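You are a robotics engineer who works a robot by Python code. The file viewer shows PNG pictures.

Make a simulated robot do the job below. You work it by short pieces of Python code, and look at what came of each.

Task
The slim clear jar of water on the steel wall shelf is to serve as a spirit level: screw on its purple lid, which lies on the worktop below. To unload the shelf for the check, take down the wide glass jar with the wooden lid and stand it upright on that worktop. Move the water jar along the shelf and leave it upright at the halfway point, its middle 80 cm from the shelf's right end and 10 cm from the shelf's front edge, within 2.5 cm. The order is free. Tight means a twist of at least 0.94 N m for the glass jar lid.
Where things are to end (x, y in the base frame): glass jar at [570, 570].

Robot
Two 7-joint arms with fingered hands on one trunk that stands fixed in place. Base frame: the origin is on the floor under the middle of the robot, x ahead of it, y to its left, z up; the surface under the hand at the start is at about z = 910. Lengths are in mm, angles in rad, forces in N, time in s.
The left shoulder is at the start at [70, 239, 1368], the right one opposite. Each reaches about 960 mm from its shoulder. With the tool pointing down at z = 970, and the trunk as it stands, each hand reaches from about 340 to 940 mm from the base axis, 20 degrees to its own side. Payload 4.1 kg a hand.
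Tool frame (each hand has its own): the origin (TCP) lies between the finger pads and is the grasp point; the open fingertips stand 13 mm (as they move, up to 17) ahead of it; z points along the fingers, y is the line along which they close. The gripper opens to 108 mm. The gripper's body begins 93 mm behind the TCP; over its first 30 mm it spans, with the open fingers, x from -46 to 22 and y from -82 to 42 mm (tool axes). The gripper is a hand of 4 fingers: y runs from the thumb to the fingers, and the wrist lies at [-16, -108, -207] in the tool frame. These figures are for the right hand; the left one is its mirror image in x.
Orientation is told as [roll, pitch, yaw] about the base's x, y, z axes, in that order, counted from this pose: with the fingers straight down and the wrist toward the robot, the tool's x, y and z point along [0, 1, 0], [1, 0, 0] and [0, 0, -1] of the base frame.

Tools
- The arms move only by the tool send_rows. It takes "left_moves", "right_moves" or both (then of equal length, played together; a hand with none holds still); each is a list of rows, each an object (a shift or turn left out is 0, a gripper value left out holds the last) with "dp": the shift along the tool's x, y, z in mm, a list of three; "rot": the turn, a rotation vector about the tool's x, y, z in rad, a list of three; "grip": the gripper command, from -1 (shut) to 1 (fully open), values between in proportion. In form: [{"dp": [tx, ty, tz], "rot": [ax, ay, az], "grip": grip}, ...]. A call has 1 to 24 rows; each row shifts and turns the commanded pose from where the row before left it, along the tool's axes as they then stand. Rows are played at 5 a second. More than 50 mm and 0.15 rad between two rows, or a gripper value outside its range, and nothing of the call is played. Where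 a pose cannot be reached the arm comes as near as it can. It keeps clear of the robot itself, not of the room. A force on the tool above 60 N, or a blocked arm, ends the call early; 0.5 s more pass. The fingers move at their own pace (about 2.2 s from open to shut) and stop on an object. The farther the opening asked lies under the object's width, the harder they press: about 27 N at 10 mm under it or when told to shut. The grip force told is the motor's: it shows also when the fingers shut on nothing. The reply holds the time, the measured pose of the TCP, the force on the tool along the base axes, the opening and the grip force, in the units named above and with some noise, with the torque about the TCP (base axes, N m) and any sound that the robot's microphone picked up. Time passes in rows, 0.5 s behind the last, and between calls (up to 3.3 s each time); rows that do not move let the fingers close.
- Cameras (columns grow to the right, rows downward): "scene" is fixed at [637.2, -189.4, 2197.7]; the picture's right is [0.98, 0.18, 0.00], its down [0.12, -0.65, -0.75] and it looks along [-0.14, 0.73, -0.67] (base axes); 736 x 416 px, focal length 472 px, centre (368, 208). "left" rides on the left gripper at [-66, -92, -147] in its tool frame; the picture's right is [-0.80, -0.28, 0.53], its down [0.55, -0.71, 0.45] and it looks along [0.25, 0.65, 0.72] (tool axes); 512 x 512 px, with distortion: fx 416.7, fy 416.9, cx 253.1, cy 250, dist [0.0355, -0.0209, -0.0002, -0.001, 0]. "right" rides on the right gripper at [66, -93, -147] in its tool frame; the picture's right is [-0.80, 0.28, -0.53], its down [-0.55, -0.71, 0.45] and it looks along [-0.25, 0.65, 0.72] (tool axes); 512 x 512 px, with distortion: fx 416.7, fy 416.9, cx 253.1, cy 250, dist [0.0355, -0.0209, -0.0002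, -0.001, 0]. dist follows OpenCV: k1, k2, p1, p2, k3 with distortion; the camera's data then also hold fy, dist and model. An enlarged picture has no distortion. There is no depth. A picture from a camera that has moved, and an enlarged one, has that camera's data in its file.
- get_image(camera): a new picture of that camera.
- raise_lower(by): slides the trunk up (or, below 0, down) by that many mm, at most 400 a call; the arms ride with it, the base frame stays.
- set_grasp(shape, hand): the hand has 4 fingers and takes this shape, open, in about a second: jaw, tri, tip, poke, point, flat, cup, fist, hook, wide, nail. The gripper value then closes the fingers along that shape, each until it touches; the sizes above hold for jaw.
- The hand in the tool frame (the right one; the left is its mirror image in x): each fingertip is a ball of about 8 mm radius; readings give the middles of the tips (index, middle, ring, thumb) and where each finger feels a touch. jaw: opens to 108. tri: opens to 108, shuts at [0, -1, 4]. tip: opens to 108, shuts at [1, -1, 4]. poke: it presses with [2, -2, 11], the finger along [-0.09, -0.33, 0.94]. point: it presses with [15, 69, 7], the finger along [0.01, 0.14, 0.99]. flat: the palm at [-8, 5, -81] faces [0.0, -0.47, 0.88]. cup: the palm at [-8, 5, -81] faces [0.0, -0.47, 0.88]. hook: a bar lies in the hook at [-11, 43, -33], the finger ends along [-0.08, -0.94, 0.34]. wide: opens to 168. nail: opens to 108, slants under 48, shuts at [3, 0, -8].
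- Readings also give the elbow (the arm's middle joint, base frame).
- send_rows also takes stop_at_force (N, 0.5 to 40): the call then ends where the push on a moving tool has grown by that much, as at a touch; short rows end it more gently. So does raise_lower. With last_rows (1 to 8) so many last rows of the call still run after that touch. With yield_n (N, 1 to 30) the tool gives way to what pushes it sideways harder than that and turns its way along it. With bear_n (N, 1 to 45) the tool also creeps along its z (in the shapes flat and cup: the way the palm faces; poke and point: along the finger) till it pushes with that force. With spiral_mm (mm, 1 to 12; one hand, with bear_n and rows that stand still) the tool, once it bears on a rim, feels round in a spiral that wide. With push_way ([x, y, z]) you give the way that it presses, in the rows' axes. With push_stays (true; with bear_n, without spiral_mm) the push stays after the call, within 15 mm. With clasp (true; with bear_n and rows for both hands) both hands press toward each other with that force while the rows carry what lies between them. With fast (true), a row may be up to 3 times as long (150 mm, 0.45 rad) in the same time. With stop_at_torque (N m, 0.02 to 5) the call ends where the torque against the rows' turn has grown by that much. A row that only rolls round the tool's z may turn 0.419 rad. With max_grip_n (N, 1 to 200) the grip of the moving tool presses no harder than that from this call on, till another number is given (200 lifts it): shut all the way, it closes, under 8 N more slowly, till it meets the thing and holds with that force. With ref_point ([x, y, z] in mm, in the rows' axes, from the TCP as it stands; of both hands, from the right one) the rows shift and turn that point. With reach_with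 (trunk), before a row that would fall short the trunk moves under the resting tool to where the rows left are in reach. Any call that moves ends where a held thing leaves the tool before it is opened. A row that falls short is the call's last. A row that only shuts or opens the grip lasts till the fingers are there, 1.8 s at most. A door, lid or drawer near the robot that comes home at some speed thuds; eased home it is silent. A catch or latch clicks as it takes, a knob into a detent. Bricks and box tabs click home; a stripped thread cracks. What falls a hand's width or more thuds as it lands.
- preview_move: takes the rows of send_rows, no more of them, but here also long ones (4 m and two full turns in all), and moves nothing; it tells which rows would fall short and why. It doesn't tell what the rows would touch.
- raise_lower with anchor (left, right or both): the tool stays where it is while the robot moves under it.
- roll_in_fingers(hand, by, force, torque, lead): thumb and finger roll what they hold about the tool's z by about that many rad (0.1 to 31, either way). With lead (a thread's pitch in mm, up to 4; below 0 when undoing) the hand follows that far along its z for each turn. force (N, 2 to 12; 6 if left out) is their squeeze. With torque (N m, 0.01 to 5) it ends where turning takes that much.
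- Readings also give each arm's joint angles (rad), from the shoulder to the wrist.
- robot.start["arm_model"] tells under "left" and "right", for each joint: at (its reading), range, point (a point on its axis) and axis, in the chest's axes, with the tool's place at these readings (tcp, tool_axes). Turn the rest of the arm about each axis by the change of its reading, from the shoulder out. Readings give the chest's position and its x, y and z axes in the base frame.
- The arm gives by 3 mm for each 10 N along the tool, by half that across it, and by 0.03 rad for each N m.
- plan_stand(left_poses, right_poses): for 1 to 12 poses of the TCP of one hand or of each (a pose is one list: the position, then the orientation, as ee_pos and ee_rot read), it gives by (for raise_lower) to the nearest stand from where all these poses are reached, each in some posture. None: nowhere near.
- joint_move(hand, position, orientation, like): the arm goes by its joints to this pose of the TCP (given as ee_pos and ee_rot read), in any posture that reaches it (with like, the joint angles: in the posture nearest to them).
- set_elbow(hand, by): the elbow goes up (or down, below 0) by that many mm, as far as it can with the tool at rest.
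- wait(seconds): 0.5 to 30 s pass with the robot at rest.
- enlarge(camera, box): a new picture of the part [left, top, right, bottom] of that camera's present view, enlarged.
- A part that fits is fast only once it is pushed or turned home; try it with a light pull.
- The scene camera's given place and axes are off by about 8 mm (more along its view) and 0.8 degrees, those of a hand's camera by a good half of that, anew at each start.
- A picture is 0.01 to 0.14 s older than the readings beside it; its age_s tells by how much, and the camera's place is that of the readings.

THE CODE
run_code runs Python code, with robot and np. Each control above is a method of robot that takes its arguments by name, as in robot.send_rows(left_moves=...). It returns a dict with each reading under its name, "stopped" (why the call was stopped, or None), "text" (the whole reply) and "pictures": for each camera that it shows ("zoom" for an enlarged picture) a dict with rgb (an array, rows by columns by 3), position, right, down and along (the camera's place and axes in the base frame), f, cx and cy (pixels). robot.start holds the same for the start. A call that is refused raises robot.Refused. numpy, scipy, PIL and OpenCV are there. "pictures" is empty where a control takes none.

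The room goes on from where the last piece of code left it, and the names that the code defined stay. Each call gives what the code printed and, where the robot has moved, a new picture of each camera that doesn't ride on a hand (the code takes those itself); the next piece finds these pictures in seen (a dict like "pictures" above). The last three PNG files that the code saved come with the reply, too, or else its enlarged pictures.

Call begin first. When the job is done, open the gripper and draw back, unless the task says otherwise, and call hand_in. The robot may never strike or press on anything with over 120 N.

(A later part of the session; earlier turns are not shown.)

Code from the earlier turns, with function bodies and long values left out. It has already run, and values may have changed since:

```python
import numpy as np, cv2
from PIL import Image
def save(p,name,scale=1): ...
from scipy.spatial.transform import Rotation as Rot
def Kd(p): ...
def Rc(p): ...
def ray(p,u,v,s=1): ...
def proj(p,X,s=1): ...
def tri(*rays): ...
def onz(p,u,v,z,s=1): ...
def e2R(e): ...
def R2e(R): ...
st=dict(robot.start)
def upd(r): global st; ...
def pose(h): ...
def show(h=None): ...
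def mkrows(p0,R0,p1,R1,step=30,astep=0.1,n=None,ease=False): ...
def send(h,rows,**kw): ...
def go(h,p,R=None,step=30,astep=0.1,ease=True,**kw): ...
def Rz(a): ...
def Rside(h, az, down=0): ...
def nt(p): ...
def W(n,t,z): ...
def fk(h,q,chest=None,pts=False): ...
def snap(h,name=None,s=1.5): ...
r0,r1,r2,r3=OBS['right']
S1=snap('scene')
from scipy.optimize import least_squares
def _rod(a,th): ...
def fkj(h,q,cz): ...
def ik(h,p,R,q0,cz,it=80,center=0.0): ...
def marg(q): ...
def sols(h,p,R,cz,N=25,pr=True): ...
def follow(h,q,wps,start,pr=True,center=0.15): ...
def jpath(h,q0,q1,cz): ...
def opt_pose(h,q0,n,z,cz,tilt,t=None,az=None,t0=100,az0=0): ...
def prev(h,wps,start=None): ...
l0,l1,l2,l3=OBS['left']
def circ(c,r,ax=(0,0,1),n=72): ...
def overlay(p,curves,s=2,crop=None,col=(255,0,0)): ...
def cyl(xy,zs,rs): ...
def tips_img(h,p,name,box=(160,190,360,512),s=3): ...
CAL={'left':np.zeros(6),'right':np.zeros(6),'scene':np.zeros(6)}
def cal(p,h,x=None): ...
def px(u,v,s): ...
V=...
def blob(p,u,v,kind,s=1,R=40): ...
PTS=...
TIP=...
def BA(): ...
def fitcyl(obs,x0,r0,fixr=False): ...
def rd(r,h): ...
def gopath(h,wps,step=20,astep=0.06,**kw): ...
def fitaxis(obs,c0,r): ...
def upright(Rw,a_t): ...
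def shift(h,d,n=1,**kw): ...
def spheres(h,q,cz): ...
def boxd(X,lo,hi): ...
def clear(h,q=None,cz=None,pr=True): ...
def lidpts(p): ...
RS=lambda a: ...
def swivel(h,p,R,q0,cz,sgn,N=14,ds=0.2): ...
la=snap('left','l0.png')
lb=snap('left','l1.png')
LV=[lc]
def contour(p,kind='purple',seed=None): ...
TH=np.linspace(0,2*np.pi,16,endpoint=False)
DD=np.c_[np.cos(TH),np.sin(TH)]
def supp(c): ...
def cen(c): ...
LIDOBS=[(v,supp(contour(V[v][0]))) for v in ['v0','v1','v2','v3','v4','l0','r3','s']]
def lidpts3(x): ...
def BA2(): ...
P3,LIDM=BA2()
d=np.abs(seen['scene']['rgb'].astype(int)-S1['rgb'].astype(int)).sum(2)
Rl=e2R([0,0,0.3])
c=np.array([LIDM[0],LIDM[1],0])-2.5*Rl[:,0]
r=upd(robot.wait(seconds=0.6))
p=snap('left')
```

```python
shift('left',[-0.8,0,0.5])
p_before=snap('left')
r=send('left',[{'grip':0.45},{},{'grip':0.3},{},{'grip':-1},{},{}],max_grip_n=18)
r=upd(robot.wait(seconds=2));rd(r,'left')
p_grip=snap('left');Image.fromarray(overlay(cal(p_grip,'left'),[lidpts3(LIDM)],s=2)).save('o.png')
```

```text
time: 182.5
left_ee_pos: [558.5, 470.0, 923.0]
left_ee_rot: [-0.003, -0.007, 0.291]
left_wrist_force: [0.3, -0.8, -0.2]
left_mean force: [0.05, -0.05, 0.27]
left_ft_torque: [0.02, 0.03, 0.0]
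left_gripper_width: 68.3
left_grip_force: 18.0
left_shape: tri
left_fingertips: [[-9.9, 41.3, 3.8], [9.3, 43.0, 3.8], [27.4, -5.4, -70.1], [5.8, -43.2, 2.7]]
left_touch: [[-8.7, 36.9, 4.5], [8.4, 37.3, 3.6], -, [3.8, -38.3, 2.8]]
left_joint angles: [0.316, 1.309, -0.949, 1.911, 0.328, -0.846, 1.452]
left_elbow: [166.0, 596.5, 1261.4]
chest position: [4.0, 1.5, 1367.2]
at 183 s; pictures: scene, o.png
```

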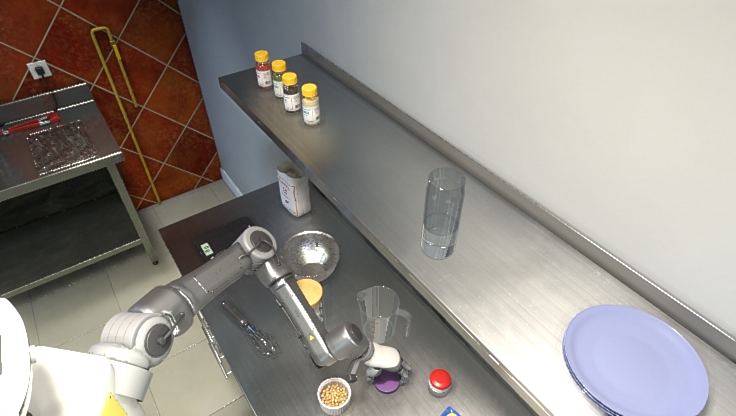

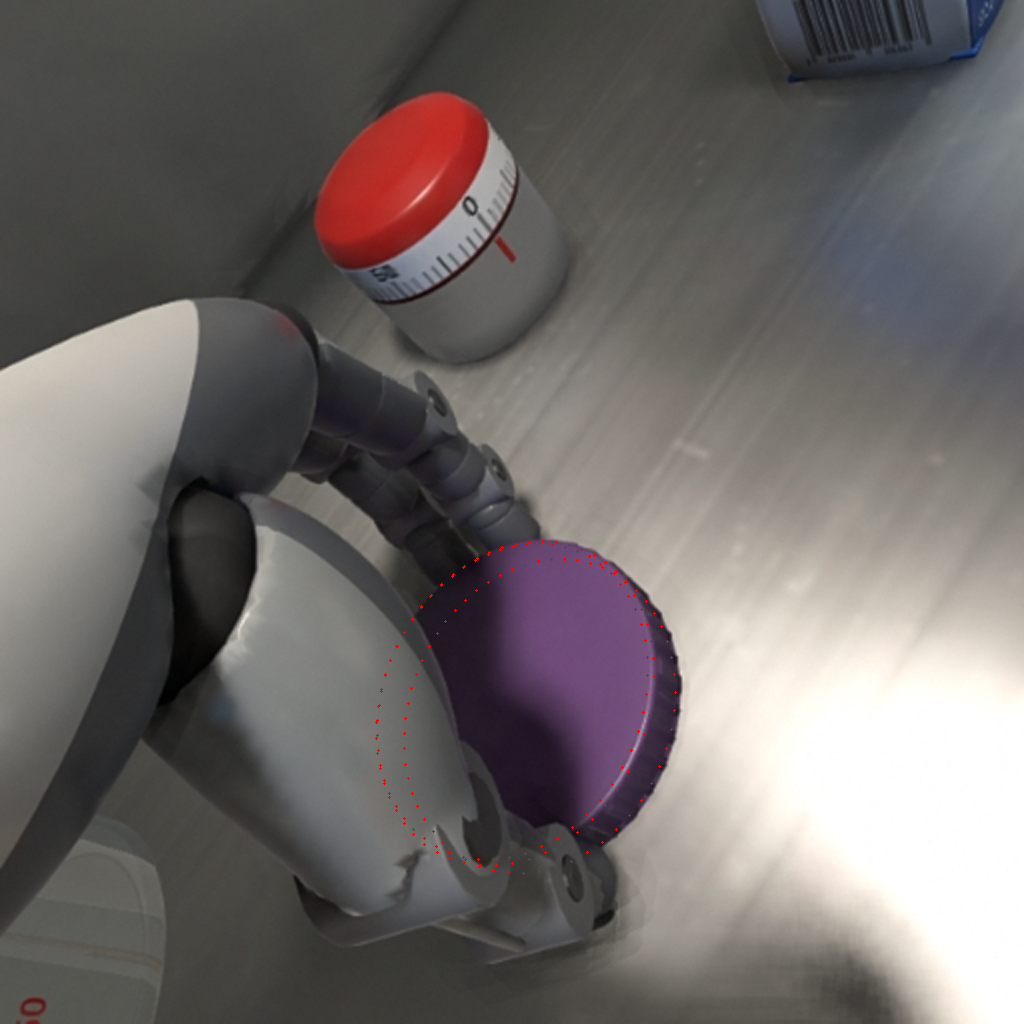

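```python
p,R=pose('left');LID_T=R.T@(np.array([LIDM[0],LIDM[1],924])-p);LID_A=R.T@np.array([0,0,1.]);print(LID_T,LID_A)
go('left',p+[0,0,25],R,step=5)
go('left',p+[-20,-40,190],R,step=20)
pb=snap('left');print(st['left_touch'],st['left_grip_force'])
print((supp(contour(pb))-supp(contour(p_grip))).round(1))
Image.fromarray(np.hstack([p_grip['rgb'],pb['rgb']])).save('ab.png')
JT=P3['jtop']
for cz in (1370,1430):
  for yaw in(-0.9,-0.6,-0.3,0,0.3,0.6,0.9,1.2):
    q,e,P=ik('left',np.array([JT[0],JT[1],1692]),e2R([0,0,yaw]),[2.24,1.3,-1.53,1.27,1.59,-1.68,0.77],cz,center=0.5)
    print(cz,yaw,q.round(2),'m %.2f e %.0f'%(marg(q),e),P[3].round(),clear('left',q,cz,pr=False)['shelf'])
```

```text
[ 2.751 -0.407 -1.011] [-0.003  0.007 -1.   ]
[[-8.2, 36.0, 3.3], [8.1, 37.8, 3.6], None, [3.7, -38.9, 3.7]] 18.5
[ 0.3  0.8  0.7  0.6  0.3 -0.3 -0.5 -0.5 -9.7 -6.4 -0.7 -0.5  0.   1.2  0.2  0.2]
1370 -0.9 [ 2.09  1.07 -0.75  0.6   1.64 -2.01 -0.58] m 0.00 e 57 [ 332.  418. 1634.] (131, 'upper')
1370 -0.6 [ 2.15  1.04 -0.92  0.53  1.6  -1.95 -0.42] m 0.06 e 24 [ 329.  404. 1648.] (149, 'upper')
1370 -0.3 [ 2.24  1.08 -1.31  0.61  1.78 -1.78 -0.16] m 0.23 e 0 [ 313.  410. 1659.] (161, 'upper')
1370 0 [ 2.26  1.17 -1.42  0.87  1.71 -1.71  0.21] m 0.30 e 0 [ 295.  436. 1655.] (155, 'upper')
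1370 0.3 [ 2.3   1.18 -1.52  0.97  1.62 -1.72  0.52] m 0.29 e 0 [ 289.  436. 1659.] (161, 'upper')
1370 0.6 [ 2.33  1.14 -1.63  0.99  1.55 -1.77  0.8 ] m 0.23 e 0 [ 291.  422. 1668.] (173, 'upper')
1370 0.9 [ 2.36  1.06 -1.76  0.93  1.53 -1.85  1.03] m 0.16 e 0 [ 301.  396. 1678.] (188, 'upper')
1370 1.2 [ 2.36  0.94 -1.86  0.77  1.52 -1.94  1.2 ] m 0.06 e 0 [ 322.  357. 1682.] (201, 'upper')
1430 -0.9 [ 2.11  0.96 -0.81  0.3   1.6  -2.01 -0.8 ] m 0.00 e 5 [ 351.  383. 1699.] (182, 'upper')
1430 -0.6 [ 2.09  1.22 -1.23  0.84  1.96 -1.74 -0.32] m 0.27 e 0 [ 306.  463. 1678.] (151, 'upper')
1430 -0.3 [ 2.11  1.3  -1.29  1.07  1.85 -1.64  0.03] m 0.37 e 0 [ 285.  484. 1674.] (147, 'upper')
1430 0 [ 2.15  1.33 -1.38  1.21  1.72 -1.62  0.37] m 0.39 e 0 [ 274.  490. 1677.] (152, 'upper')
1430 0.3 [ 2.2   1.32 -1.48  1.28  1.62 -1.65  0.68] m 0.36 e 0 [ 271.  485. 1686.] (163, 'upper')
1430 0.6 [ 2.26  1.28 -1.61  1.29  1.55 -1.72  0.96] m 0.28 e 0 [ 274.  470. 1700.] (178, 'upper')
1430 0.9 [ 2.32  1.21 -1.75  1.25  1.54 -1.81  1.21] m 0.20 e 0 [ 282.  446. 1716.] (198, 'upper')
1430 1.2 [ 2.36  1.11 -1.89  1.15  1.58 -1.9   1.43] m 0.11 e 0 [ 296.  413. 1731.] (218, 'upper')
at 187 s; pictures: scene, ab.png
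```

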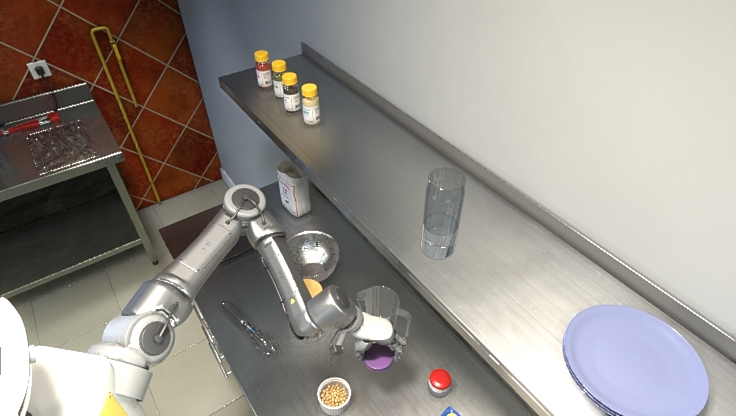

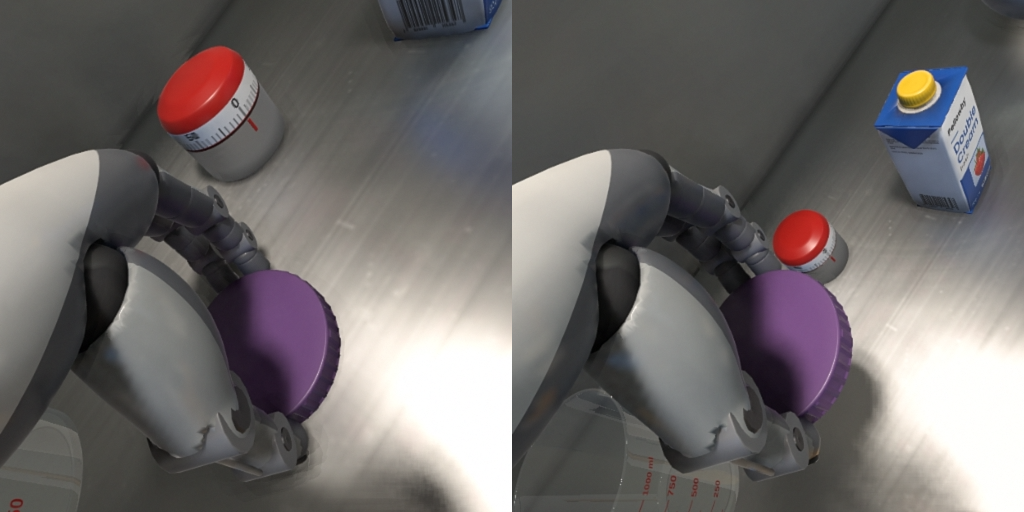

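```python
def follow(h,q,wps,start,center=0.3):
    p0,R0,c0=start;q=np.array(q,float)
    for p,R,cz in wps:
        p=np.array(p,float);rv=Rot.from_matrix(R0.T@R).as_rotvec()
        n=max(2,int(max(np.linalg.norm(p-p0)/30,np.linalg.norm(rv)/0.1,abs(cz-c0)/30)));mm=9;me=0;mc=(999,'')
        for a in np.linspace(0,1,n+1)[1:]:
            c=c0+(cz-c0)*a;q,e,P=ik(h,p0+(p-p0)*a,R0@Rot.from_rotvec(rv*a).as_matrix(),q,c,it=20,center=center)
            mm=min(mm,marg(q));me=max(me,e);mc=min(mc,clear(h,q,c,pr=False)['shelf'])
        print('  ',nt(p).round(),q.round(2),'minmarg %.2f err %.0f'%(mm,me),'elb',nt(P[3]).round(),'wr',nt(P[5]).round(),mc)
        p0,R0,c0=p,R,cz
    return q
pathL=[(W(580,-300,1150),e2R([0,0,0.0])),(W(560,-330,1350),e2R([0,0,0.0])),(W(560,-330,1600),e2R([0,0,0.0])),(W(590,-220,1750),e2R([0,0,0.2])),(W(660,-120,1750),e2R([0,0,0.5])),(np.array([JT[0],JT[1],1725]),e2R([0,0,0.9]))]
print(prev('left',pathL))
follow('left',st['left_joint angles'],[(p_,R_,c) for (p_,R_),c in zip(pathL,(1370,1370,1370,1370,1430,1430))],(*pose('left'),1370))
for az in (1.0,1.15,1.3,1.45):
    print('az',az);sols('right',[JT[0],JT[1],1610],Rside('right',az,0.03),1430,N=14)
```

```text
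every row is in reach
   [ 580. -300. 1150.] [ 1.08  1.1  -1.14  2.22  0.77 -1.39  1.4 ] minmarg 0.19 err 0 elb [ 613.  115. 1338.] wr [ 515. -212. 1357.] (94, 'upper')
   [ 560. -330. 1350.] [ 1.67  1.17 -1.27  2.14  1.28 -1.42  1.38] minmarg 0.28 err 0 elb [ 596.   83. 1511.] wr [ 495. -242. 1557.] (19, 'upper')
   [ 560. -330. 1600.] [ 2.21  1.08 -1.38  1.61  1.72 -1.57  1.02] minmarg 0.41 err 0 elb [ 517.   64. 1651.] wr [ 495. -242. 1807.] (39, 'upper')
   [ 590. -220. 1750.] [ 2.5   1.06 -1.52  1.19  1.79 -1.84  0.82] minmarg 0.17 err 0 elb [ 458.   88. 1711.] wr [ 509. -147. 1957.] (164, 'upper')
   [ 660. -120. 1750.] [ 2.48  1.33 -1.62  1.47  1.7  -1.86  1.03] minmarg 0.14 err 0 elb [ 492.  175. 1730.] wr [ 561.  -74. 1957.] (224, 'upper')
   [ 770. -140. 1725.] [ 2.35  1.13 -1.76  1.09  1.54 -1.83  1.12] minmarg 0.15 err 0 elb [ 503.   93. 1729.] wr [ 661. -136. 1932.] (215, 'upper')
az 1.0
   [ 2.4  -0.13 -1.68  0.71 -2.17  0.88 -0.02] m 0.27 elbow nt [ 240. -205. 1644.] xyz [ 315.   24. 1644.]
   [ 1.76 -0.38 -0.77  0.84 -0.18 -1.14  2.78] m 0.02 elbow nt [ 286. -236. 1452.] xyz [ 369.   36. 1452.]
az 1.15
   [ 2.37 -0.05 -1.67  0.82 -2.25  0.73  0.03] m 0.35 elbow nt [ 234. -237. 1656.] xyz [ 333.   -3. 1656.]
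   [ 1.67 -0.34 -0.72  0.94 -0.15 -1.02  2.67] m 0.06 elbow nt [ 285. -261. 1434.] xyz [ 386.   17. 1434.]
az 1.3
   [ 2.33  0.04 -2.    1.14  0.43 -0.59 -2.41] m 0.44 elbow nt [ 228. -280. 1658.] xyz [ 359.  -37. 1658.]
   [ 1.62 -0.3  -0.69  1.01 -0.06 -0.9   2.55] m 0.1 elbow nt [ 282. -281. 1422.] xyz [ 398.    1. 1422.]
az 1.45
   [ 2.27  0.08 -2.    1.07  0.14 -0.41 -2.22] m 0.48 elbow nt [ 228. -306. 1649.] xyz [ 377.  -55. 1649.]
   [ 2.16  0.07 -1.44  0.88 -2.39  0.45 -0.21] m 0.47 elbow nt [ 236. -318. 1627.] xyz [ 392.  -58. 1627.]
   [ 1.6  -0.26 -0.67  1.04  0.1  -0.77  2.41] m 0.14 elbow nt [ 279. -299. 1419.] xyz [ 408.  -14. 1419.]
at 187 s; pictures: scene
```

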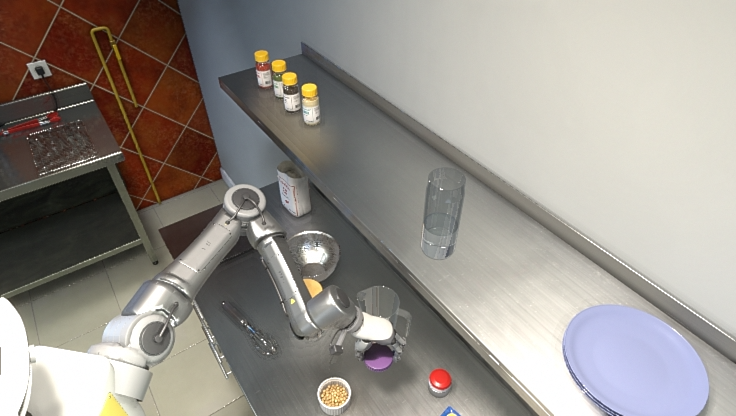

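```python
for n,t,yaw in((480,-330,0.0),(440,-330,-0.3),(560,-60,-0.6),(600,-450,0.0)):
    print(n,t,yaw)
    pathL=[(W(n+20,t+20,1150),e2R([0,0,yaw])),(W(n,t,1350),e2R([0,0,yaw])),(W(n,t,1600),e2R([0,0,yaw])),(W(590,-220,1750),e2R([0,0,0.2]))]
    follow('left',st['left_joint angles'],[(p_,R_,1370) for (p_,R_) in pathL],(*pose('left'),1370))
az=1.3;Rr=Rside('right',az,0.03);J=np.array([JT[0],JT[1],1610])
dvr=np.array([np.cos(az-0.2),np.sin(az-0.2),0])
pathR=[(np.array([620,-260,1500]),Rside('right',1.2,0.9)),(np.array([680,-150,1600]),Rside('right',1.2,0.1)),(J-170*dvr,Rr),(J,Rr)]
print(prev('right',pathR))
follow('right',st['right_joint angles'],[(p_,R_,c) for (p_,R_),c in zip(pathR,(1370,1370,1430,1430))],(*pose('right'),1370));
```

```text
480 -330 0.0
   [ 500. -310. 1150.] [ 1.19  1.01 -1.28  2.35  0.74 -1.51  1.62] minmarg 0.10 err 0 elb [ 613.   70. 1349.] wr [ 435. -222. 1357.] (85, 'upper')
   [ 480. -330. 1350.] [ 1.82  1.11 -1.36  2.28  1.33 -1.44  1.61] minmarg 0.14 err 0 elb [ 580.   59. 1548.] wr [ 415. -242. 1557.] (21, 'upper')
   [ 480. -330. 1600.] [ 2.3   1.06 -1.38  1.75  1.79 -1.59  1.21] minmarg 0.27 err 0 elb [ 498.   63. 1672.] wr [ 415. -242. 1807.] (65, 'upper')
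   [ 590. -220. 1750.] [ 2.5   1.06 -1.52  1.19  1.8  -1.83  0.82] minmarg 0.17 err 0 elb [ 457.   88. 1711.] wr [ 509. -147. 1957.] (186, 'upper')
440 -330 -0.3
   [ 460. -310. 1150.] [ 1.13  1.01 -1.22  2.41  0.74 -1.4   1.38] minmarg 0.06 err 0 elb [ 612.   78. 1333.] wr [ 424. -207. 1357.] (99, 'upper')
   [ 440. -330. 1350.] [ 1.73  1.11 -1.23  2.34  1.34 -1.36  1.39] minmarg 0.08 err 0 elb [ 589.   61. 1526.] wr [ 404. -227. 1557.] (21, 'upper')
   [ 440. -330. 1600.] [ 2.23  1.07 -1.23  1.8   1.84 -1.53  1.02] minmarg 0.21 err 0 elb [ 511.   64. 1658.] wr [ 404. -227. 1807.] (49, 'upper')
   [ 590. -220. 1750.] [ 2.5   1.06 -1.51  1.19  1.79 -1.84  0.82] minmarg 0.17 err 0 elb [ 458.   88. 1710.] wr [ 509. -147. 1957.] (169, 'upper')
560 -60 -0.6
   [ 580.  -40. 1150.] [ 0.25  2.03 -0.68  2.49  1.22 -0.35  0.45] minmarg 0.03 err 0 elb [ 481.  352. 1528.] wr [ 576.   69. 1357.] (102, 'upper')
   [ 560.  -60. 1350.] [ 0.83  2.13 -0.48  2.4   2.11 -0.84  0.13] minmarg 0.01 err 0 elb [ 437.  371. 1562.] wr [ 556.   49. 1557.] (63, 'wrist')
   [ 560.  -60. 1600.] [ 1.69  1.64 -0.55  1.86  2.14 -1.77  0.36] minmarg 0.16 err 0 elb [ 542.  267. 1542.] wr [ 556.   49. 1807.] (76, 'palm')
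   [ 590. -220. 1750.] [ 2.49  1.06 -1.5   1.19  1.78 -1.84  0.83] minmarg 0.16 err 0 elb [ 460.   87. 1709.] wr [ 509. -147. 1957.] (90, 'upper')
600 -450 0.0
   [ 620. -430. 1150.] [ 1.27  0.83 -1.26  1.76  0.85 -1.27  1.29] minmarg 0.21 err 0 elb [ 600.   -3. 1349.] wr [ 555. -342. 1357.] (92, 'upper')
   [ 600. -450. 1350.] [ 1.7   0.88 -1.31  1.68  1.25 -1.36  1.22] minmarg 0.65 err 0 elb [ 579.  -26. 1499.] wr [ 535. -362. 1557.] (37, 'upper')
   [ 600. -450. 1600.] [ 2.15  0.73 -1.37  1.06  1.62 -1.53  0.8 ] minmarg 0.47 err 0 elb [ 482.  -68. 1636.] wr [ 535. -362. 1807.] (47, 'palm')
   [ 590. -220. 1750.] [ 2.5   1.06 -1.52  1.19  1.8  -1.83  0.82] minmarg 0.17 err 0 elb [ 457.   88. 1711.] wr [ 509. -147. 1957.] (173, 'palm')
every row is in reach
   [ 255. -622. 1500.] [ 1.64  1.57 -1.05  2.11  1.53 -1.12  1.67] minmarg 0.17 err 0 elb [-237. -565. 1523.] wr [  82. -580. 1652.] (430, 'palm')
   [ 375. -587. 1600.] [ 1.23  1.22 -0.62  2.06  0.89 -0.78  2.37] minmarg 0.41 err 0 elb [-140. -613. 1414.] wr [ 141. -571. 1604.] (376, 'palm')
   [ 608. -193. 1610.] [ 1.31 -0.14 -0.66  1.79 -0.04 -1.35  2.33] minmarg 0.26 err 0 elb [ 244. -360. 1332.] wr [ 375. -200. 1600.] (149, 'palm')
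   [ 770. -140. 1610.] [ 1.62 -0.3  -0.68  1.01 -0.06 -0.9   2.54] minmarg 0.10 err 0 elb [ 282. -280. 1422.] wr [ 536. -148. 1600.] (37, 'palm')
at 187 s; pictures: scene
```

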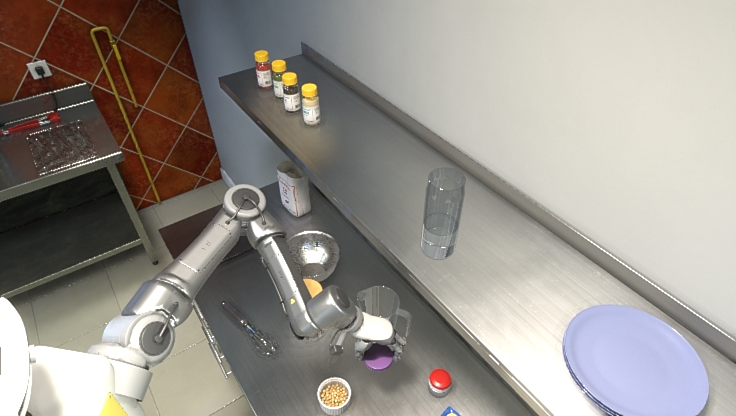

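```python
go('right',np.array([620,-290,1500]),Rside('right',1.2,0.9),step=30,astep=0.1)
go('right',np.array([680,-250,1560]),Rside('right',1.2,0.1),step=30,astep=0.1);show('right')
go('left',W(600,-300,1160),e2R([0,0,0.0]),step=25);clear('left')
r=upd(robot.raise_lower(by=-130,anchor='left'));show('left');clear('left')
pathL=[(W(580,-400,1300),e2R([0,0,0.0])),(W(570,-400,1450),e2R([0,0,0.0])),(W(570,-350,1600),e2R([0,0,0.0]))]
print(prev('left',pathL));cz=st['chest position'][2]
follow('left',st['left_joint angles'],[(p_,R_,cz) for (p_,R_) in pathL],(*pose('left'),cz));
```

```text
right pos [ 678.3 -249.  1561.8] rot [ 1.463  0.    -0.374] F [-0.3  0.  -0.3] T [ 0.01 -0.03 -0.01] w 107.7 gf 0.0 
   q [ 1.419  1.614 -1.15   2.039  0.88  -0.255  2.513] elb [ 219.  -583.5 1484.5]
t 193.5 chest [5.2, -0.5, 1366.5] stopped None
   clear {'shelf': (123, 'upper'), 'top': (310, 'palm'), 'whisk': (291, 'upper')} a6 [-0.74  0.33 -0.59]
left pos [ 638.1  213.9 1159.1] rot [ 0.008 -0.005  0.004] F [-0.5  0.4 -0.8] T [ 0.01 -0.02 -0.01] w 67.3 gf 17.7 
   q [ 1.208  1.107 -0.841  2.162  1.073 -1.606  1.223] elb [ 364.   504.2 1253.5]
t 199.1 chest [5.1, 0.7, 1237.2] stopped None
   clear {'shelf': (128, 'wrist'), 'top': (278, 'upper'), 'whisk': (229, 'upper')} a6 [-0.77  0.29 -0.57]
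every row is in reach
   [ 580. -400. 1300.] [ 1.84  1.   -1.29  1.78  1.41 -1.45  1.21] minmarg 0.41 err 0 elb [ 571.   16. 1420.] wr [ 515. -312. 1507.] (67, 'upper')
   [ 570. -400. 1450.] [ 2.16  0.92 -1.38  1.43  1.65 -1.53  0.99] minmarg 0.48 err 0 elb [ 510.   -2. 1509.] wr [ 505. -312. 1657.] (70, 'upper')
   [ 570. -350. 1600.] [ 2.39  0.78 -1.41  0.89  1.75 -1.73  0.65] minmarg 0.27 err 0 elb [ 436.  -23. 1569.] wr [ 505. -262. 1807.] (91, 'palm')
at 199 s; pictures: scene
```

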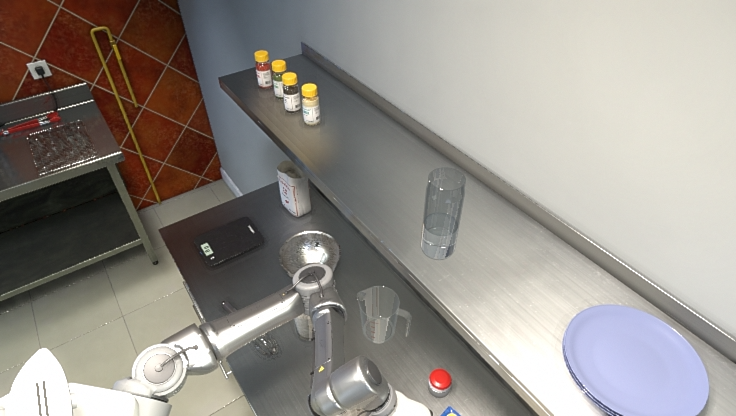

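```python
for p,R in [(W(580,-380,1230),e2R([0,0,0.0]))]+pathL:
    r=go('left',p,R,step=25);o=clear('left');print(st['left_joint angles'],nt(st['left_elbow']).round(),st['left_grip_force'])
    if r['stopped'] or o['shelf'][0]<35:break
show()
```

```text
clear {'shelf': (120, 'wrist'), 'top': (294, 'upper'), 'whisk': (260, 'upper')} a6 [-0.78  0.27 -0.56]
[1.424, 0.911, -0.864, 1.936, 1.129, -1.703, 1.199] [ 601.   11. 1288.] 17.5
   clear {'shelf': (91, 'palm'), 'top': (309, 'upper'), 'whisk': (280, 'upper')} a6 [-0.81  0.21 -0.55]
[1.571, 0.846, -0.845, 1.765, 1.187, -1.768, 1.131] [ 585.  -22. 1332.] 17.9
   clear {'shelf': (86, 'palm'), 'top': (322, 'upper'), 'whisk': (302, 'upper')} a6 [-0.86  0.08 -0.5 ]
[1.922, 0.824, -0.935, 1.426, 1.386, -1.801, 0.979] [ 536.  -39. 1446.] 17.9
   clear {'shelf': (175, 'upper'), 'top': (328, 'upper'), 'whisk': (308, 'upper')} a6 [-0.9  -0.21 -0.38]
[2.279, 0.749, -1.086, 0.899, 1.494, -1.878, 0.66] [ 451.  -41. 1548.] 17.5
left pos [ 650.1  157.2 1600.5] rot [0.003 0.    0.003] F [-1.4  0.9 -1. ] T [0.01 0.02 0.  ] w 67.3 gf 17.5 
   q [ 2.279  0.749 -1.086  0.899  1.494 -1.878  0.66 ] elb [ 348.2  290.3 1547.5]
right pos [ 678.5 -252.  1428.8] rot [ 1.465  0.001 -0.374] F [ 0.8 -0.7  0.2] T [-0.02  0.02 -0.01] w 107.7 gf 0.0 
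   q [ 1.436  1.618 -1.175  2.039  0.867 -0.248  2.527] elb [ 212.3 -582.2 1358.3]
t 207.8 chest [4.5, -2.7, 1236.2] stopped None
at 208 s; pictures: scene
```

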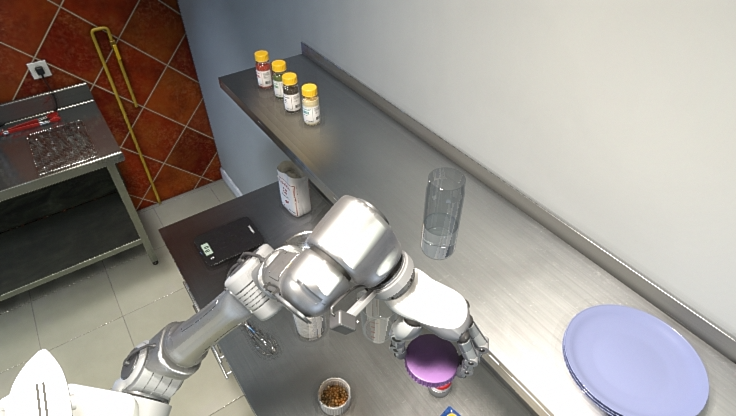

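```python
r=upd(robot.raise_lower(by=185));show('left')
JV=[]
for yaw,off in((0.3,(-50,110,80)),(0.9,(-40,90,75)),(0.0,(-90,70,70))):
    R=e2R([0,0,yaw]);p=JT-R@np.array(off,float)
    t=prev('left',[(p,R)]);print(nt(p).round(),t)
    if 'every row' not in t: continue
    go('left',p,R,step=20,astep=0.08);clear('left');upd(robot.wait(seconds=0.5));q=snap('left')
    uv=proj(cal(q,'left'),JT)[0];b=[int(uv[0]-85),int(uv[1]-85),int(uv[0]+85),int(uv[1]+85)]
    b=[max(0,b[0]),max(0,b[1]),min(512,b[2]),min(512,b[3])]
    z=robot.enlarge(camera='left',box=b)['pictures']['zoom'];JV.append((q,z))
    Image.fromarray(overlay(cal(z,'left'),[circ(JT,31,n=24)],s=1.5)).save(f'j{len(JV)}.png')
```

```text
left pos [ 651.6  156.1 1784.1] rot [0.005 0.    0.003] F [-0.3 -0.2  0.2] T [0.01 0.   0.  ] w 66.6 gf 17.9 
   q [ 2.283  0.75  -1.1    0.902  1.504 -1.873  0.663] elb [ 346.5  292.8 1730.4]
t 210.7 chest [6.5, -1.4, 1420.4] stopped None
[ 696.  -45. 1767.] every row is in reach
   clear {'shelf': (193, 'upper'), 'top': (506, 'upper'), 'whisk': (473, 'upper')} a6 [-0.8  -0.47 -0.36]
[ 676. -111. 1762.] every row is in reach
   clear {'shelf': (257, 'upper'), 'top': (508, 'upper'), 'whisk': (476, 'upper')} a6 [-0.71 -0.4  -0.58]
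[ 784.  -27. 1757.] every row is in reach
   clear {'shelf': (212, 'upper'), 'top': (506, 'upper'), 'whisk': (473, 'upper')} a6 [-0.72 -0.69 -0.02]
at 223 s; pictures: scene, j1.png, j2.png, j3.png
```

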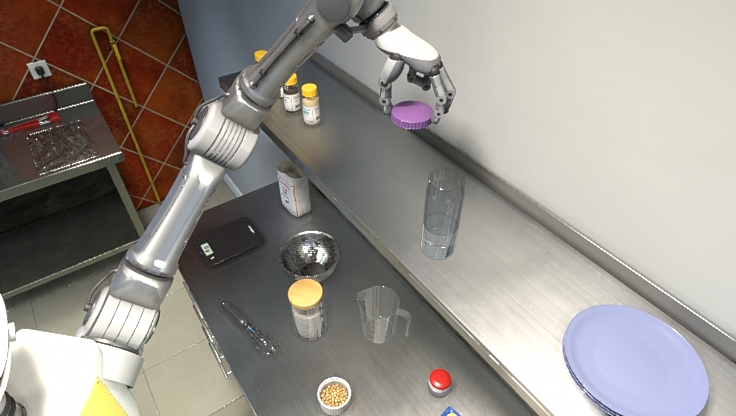

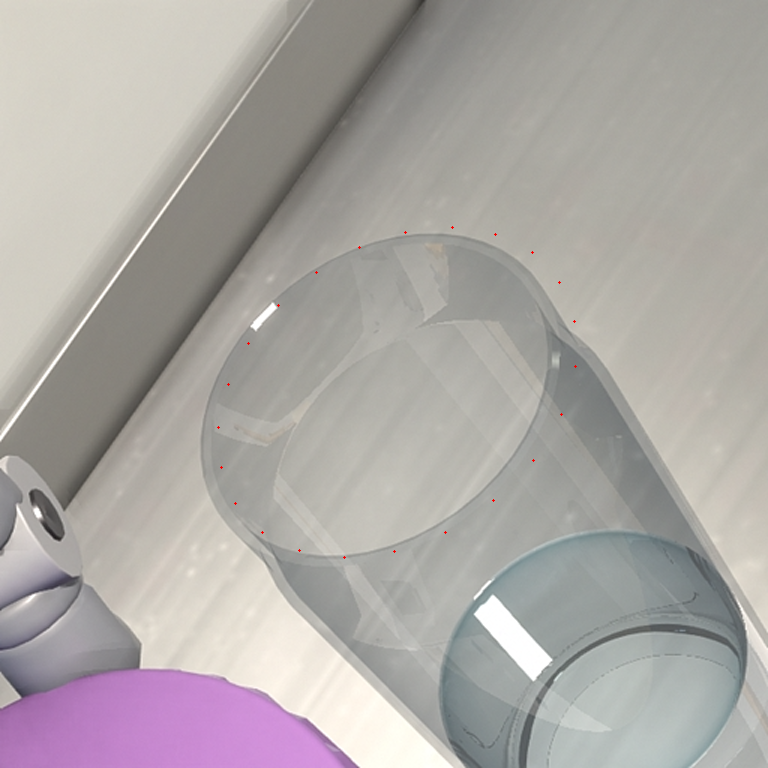

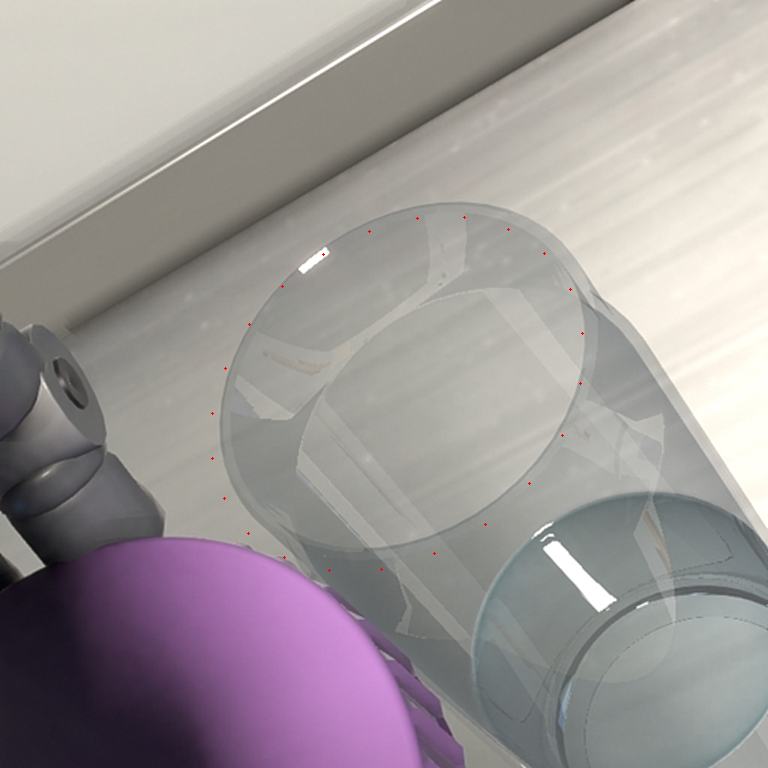

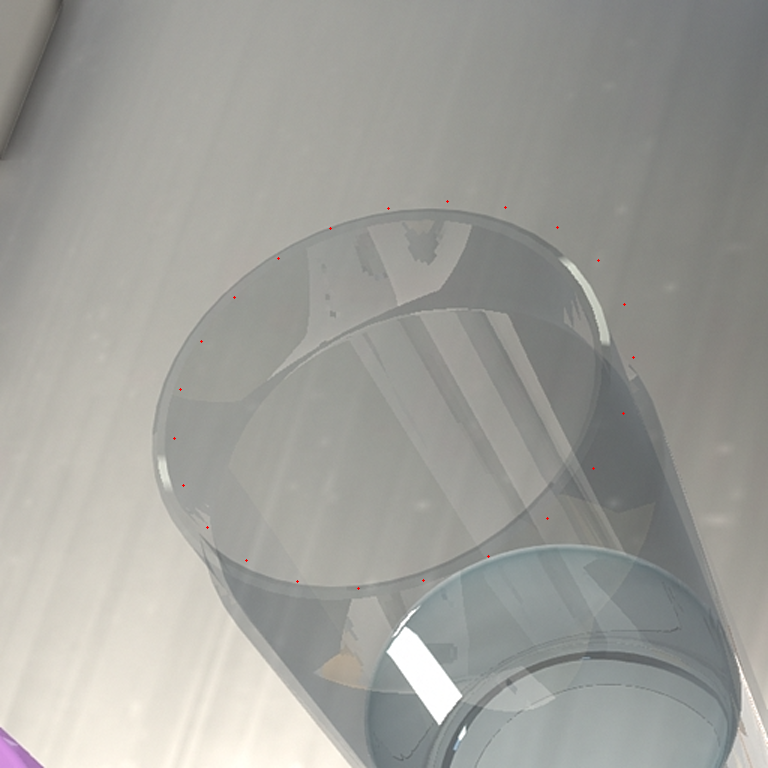

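```python
az=1.33;Rr=Rside('right',az,0.03);J=np.array([JT[0],JT[1],1608])
dvr=np.array([np.cos(az-0.15),np.sin(az-0.15),0])
pathR=[(np.array([640,50,1612]),Rr),(J-150*dvr,Rr),(J+4*Rr[:,2],Rr)]
print(prev('right',pathR))
for p,R in pathR[:2]:
    go('right',p,R,step=25,astep=0.08);clear('right')
show('right');upd(robot.wait(seconds=0.5))
ra=snap('right')
cs=cyl(JT,[JT[2],JT[2]-22,1510],[31,33.5,33.5])
Image.fromarray(overlay(cal(ra,'right'),cs)).save('o.png')
```

```text
every row is in reach
   clear {'shelf': (269, 'palm'), 'top': (575, 'upper'), 'whisk': (747, 'upper')} a6 [ 0.03  0.43 -0.9 ]
   clear {'shelf': (132, 'palm'), 'top': (459, 'upper'), 'whisk': (617, 'wrist')} a6 [ 0.03  0.43 -0.9 ]
right pos [ 588.7  306.6 1606.6] rot [ 1.541  0.001 -0.238] F [-0.6 -0.5 -0.7] T [-0.02  0.02  0.  ] w 107.7 gf 0.0 
   q [ 1.501  0.133 -0.887  1.756  0.138 -1.218  2.677] elb [ 466.  -151.6 1410.1]
t 230.5 chest [5.2, 4.6, 1422.2] stopped None
at 231 s; pictures: scene, o.png
```

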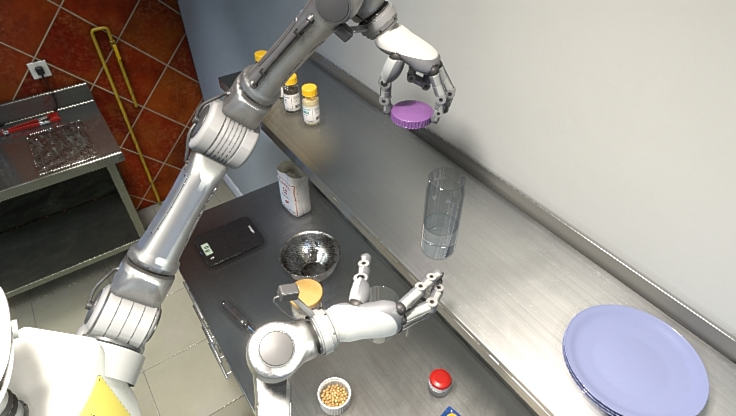

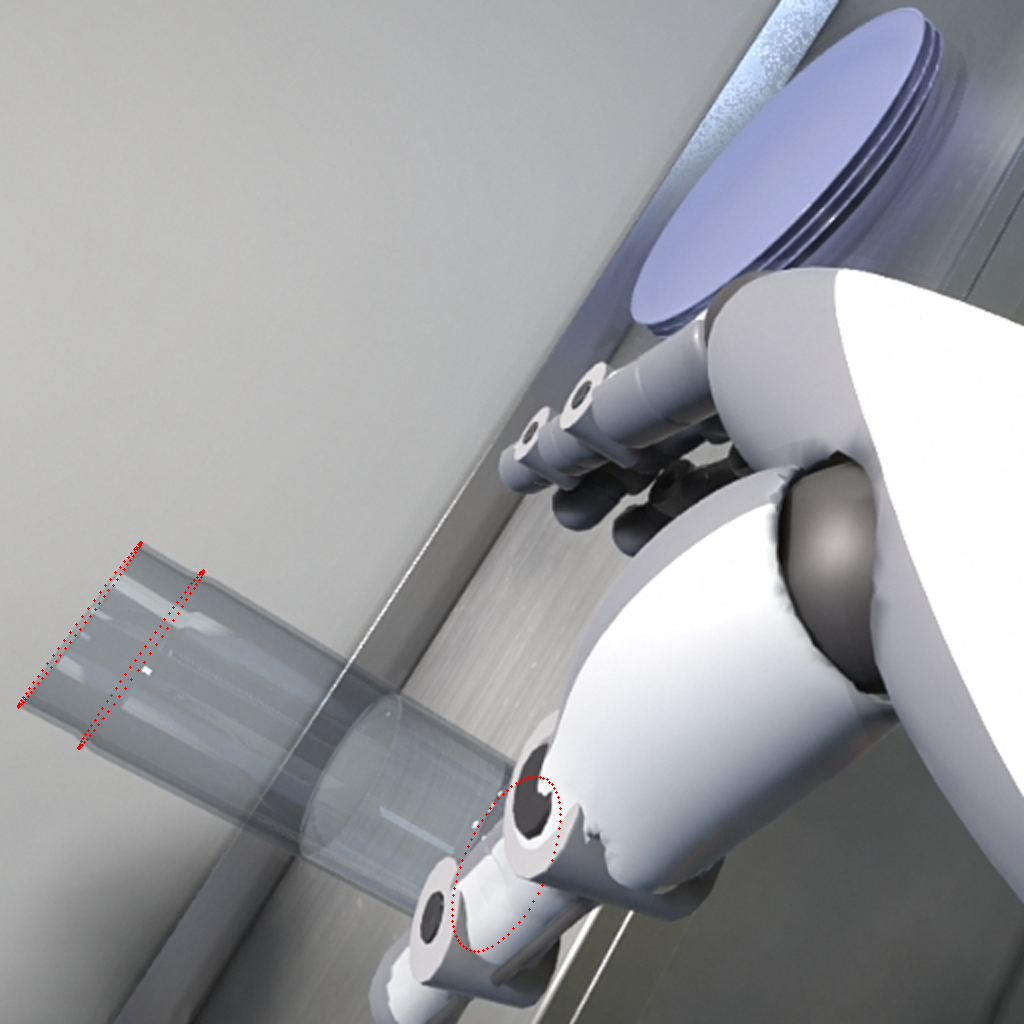

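```python
pr_=J+1*Rr[:,2]
go('right',pr_-60*dvr,Rr,step=15);
r=go('right',pr_,Rr,step=5,ease=False,stop_at_force=2);rd(r,'right');clear('right')
upd(robot.wait(seconds=0.5));rb=snap('right')
Image.fromarray(overlay(cal(rb,'right'),cs)).save('o.png')
zs=robot.enlarge(camera='scene',box=[360,150,520,290])['pictures']['zoom'];save(zs,'z1.png')
```

```text
off by [-2.076  2.492 -0.67 ] 0.006
time: 236.7
right_ee_pos: [641.6, 448.8, 1607.3]
right_ee_rot: [1.541, 0.002, -0.246]
right_wrist_force: [-0.2, 0.6, 0.2]
right_ft_torque: [0.02, -0.03, 0.01]
right_gripper_width: 107.7
right_grip_force: 0.1
right_shape: jaw
right_fingertips: [[9.3, 60.7, 4.4], [-9.8, 62.1, 4.5], [-28.1, 61.9, 0.3], [-7.1, -61.9, 2.0]]
right_joint angles: [1.845, -0.037, -1.175, 1.11, 0.223, -0.848, 2.998]
right_elbow: [424.3, -49.8, 1503.1]
right joints allow a turn about the tool's z of: [1.222, -0.698]
chest position: [5.9, 4.1, 1421.2]
   clear {'shelf': (41, 'palm'), 'top': (542, 'upper'), 'whisk': (590, 'wrist')} a6 [-0.    0.13 -0.99]
at 237 s; pictures: scene, o.png, z1.png
```

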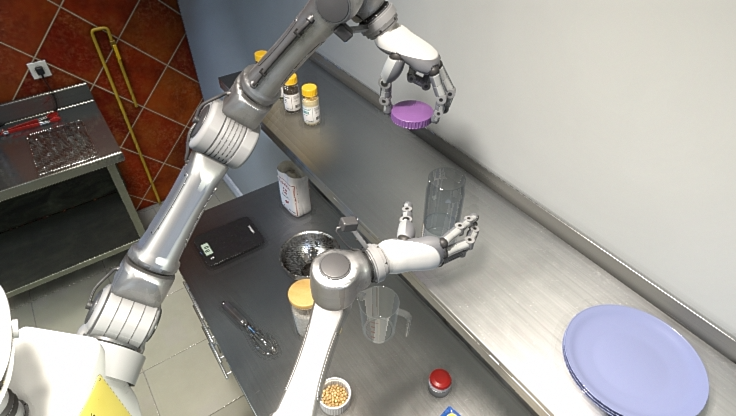

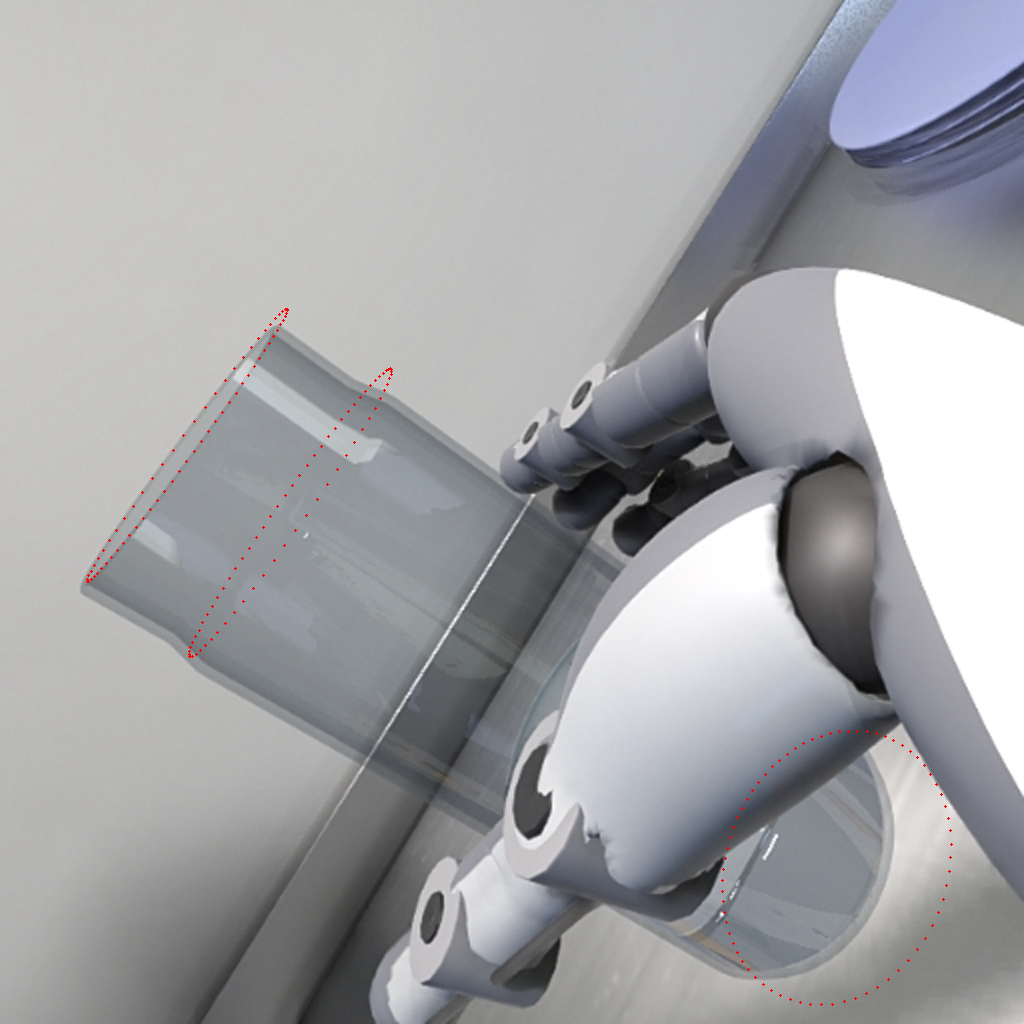

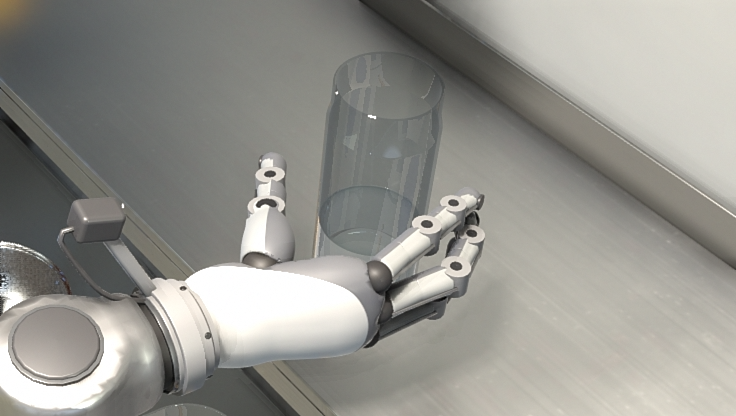

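```python
RRs=[(cal(rb,'right'),2,[(420,417),(500,470),(230,689),(480,828)])]
p,R=pose('right')
x=fitcyl(RRs,JT,33.5,fixr=True);print(R.T@(np.r_[x[:2],p[2]]-p))
x=fitcyl([(cal(rb,'right'),2,[(290,333),(95,597)])],JT,31,fixr=True);print(R.T@(np.r_[x[:2],p[2]]-p))
x=fitcyl(RRs+[(cal(zs,'scene'),1,[(324,140),(316,230),(438,145),(432,190)]),(cal(ra,'right'),2,[(230,591),(450,727),(110,760),(380,897)])],JT,33.5);print(R.T@(np.r_[x[:2],p[2]]-p))
r=upd(robot.set_elbow(hand='right',by=-60));show('right');clear('right')
```

```text
cyl [646.7 451.9  33.5] [ 776.8 -137.7    0. ] res [-0.4  0.4  0.2 -0.2]
[0.133 4.163 4.18 ]
cyl [645.3 450.6  31. ] [ 774.9 -137.7    0. ] res [-0. -0.]
[0.081 3.172 2.509]
cyl [646.  450.6  33.1] [ 775.4 -138.2    0. ] res [-0.8  0.   0.9  0.5  1.1  0.1 -0.4  0.8  0.6 -0.3 -0.9 -1.6]
[0.087 3.85  2.671]
right pos [ 641.7  447.9 1609.2] rot [ 1.545 -0.002 -0.243] F [ 0.3 -0.5  0.6] T [-0.05  0.02  0.  ] w 107.7 gf 0.1 
   q [ 1.693 -0.18  -0.864  1.07   0.072 -0.89   2.691] elb [ 413.9  -23.2 1444.2]
t 238.3 chest [5.9, 3.8, 1420.9] stopped None
   clear {'shelf': (41, 'palm'), 'top': (480, 'upper'), 'whisk': (586, 'wrist')} a6 [ 0.03  0.42 -0.91]
at 238 s; pictures: scene
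```

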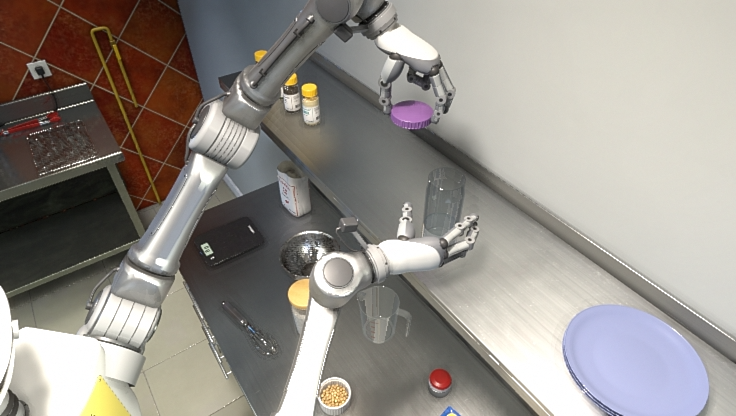

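```python
Rr=Rside('right',az,0.02)
pr_=np.array([645.5,450.5,1608])+1.5*Rr[:,2]
go('right',pr_,Rr);print(pose('right')[0]-pr_)
r=send('right',[{'grip':0.55},{},{'grip':0.42},{}]);rd(r,'right')
rb=snap('right');save(rb,'r.png',2)
```

```text
[-0.358  1.044 -1.37 ]
time: 242.1
right_ee_pos: [645.4, 453.1, 1606.7]
right_ee_rot: [1.547, -0.002, -0.243]
right_wrist_force: [-0.3, 0.9, 0.3]
right_mean force: [-0.05, -0.16, 0.03]
right_ft_torque: [0.02, 0.0, 0.0]
right_gripper_width: 77.6
right_grip_force: 0.1
right_shape: jaw
right_fingertips: [[7.7, 46.0, 5.1], [-10.2, 46.3, 4.5], [-26.8, 46.1, 0.6], [-4.5, -46.5, 3.3]]
right_joint angles: [1.716, -0.175, -0.892, 1.037, 0.087, -0.862, 2.724]
right_elbow: [415.5, -23.4, 1447.4]
right joints allow a turn about the tool's z of: [0.698, -0.698]
chest position: [6.2, 3.9, 1420.5]
at 242 s; pictures: scene, r.png
```

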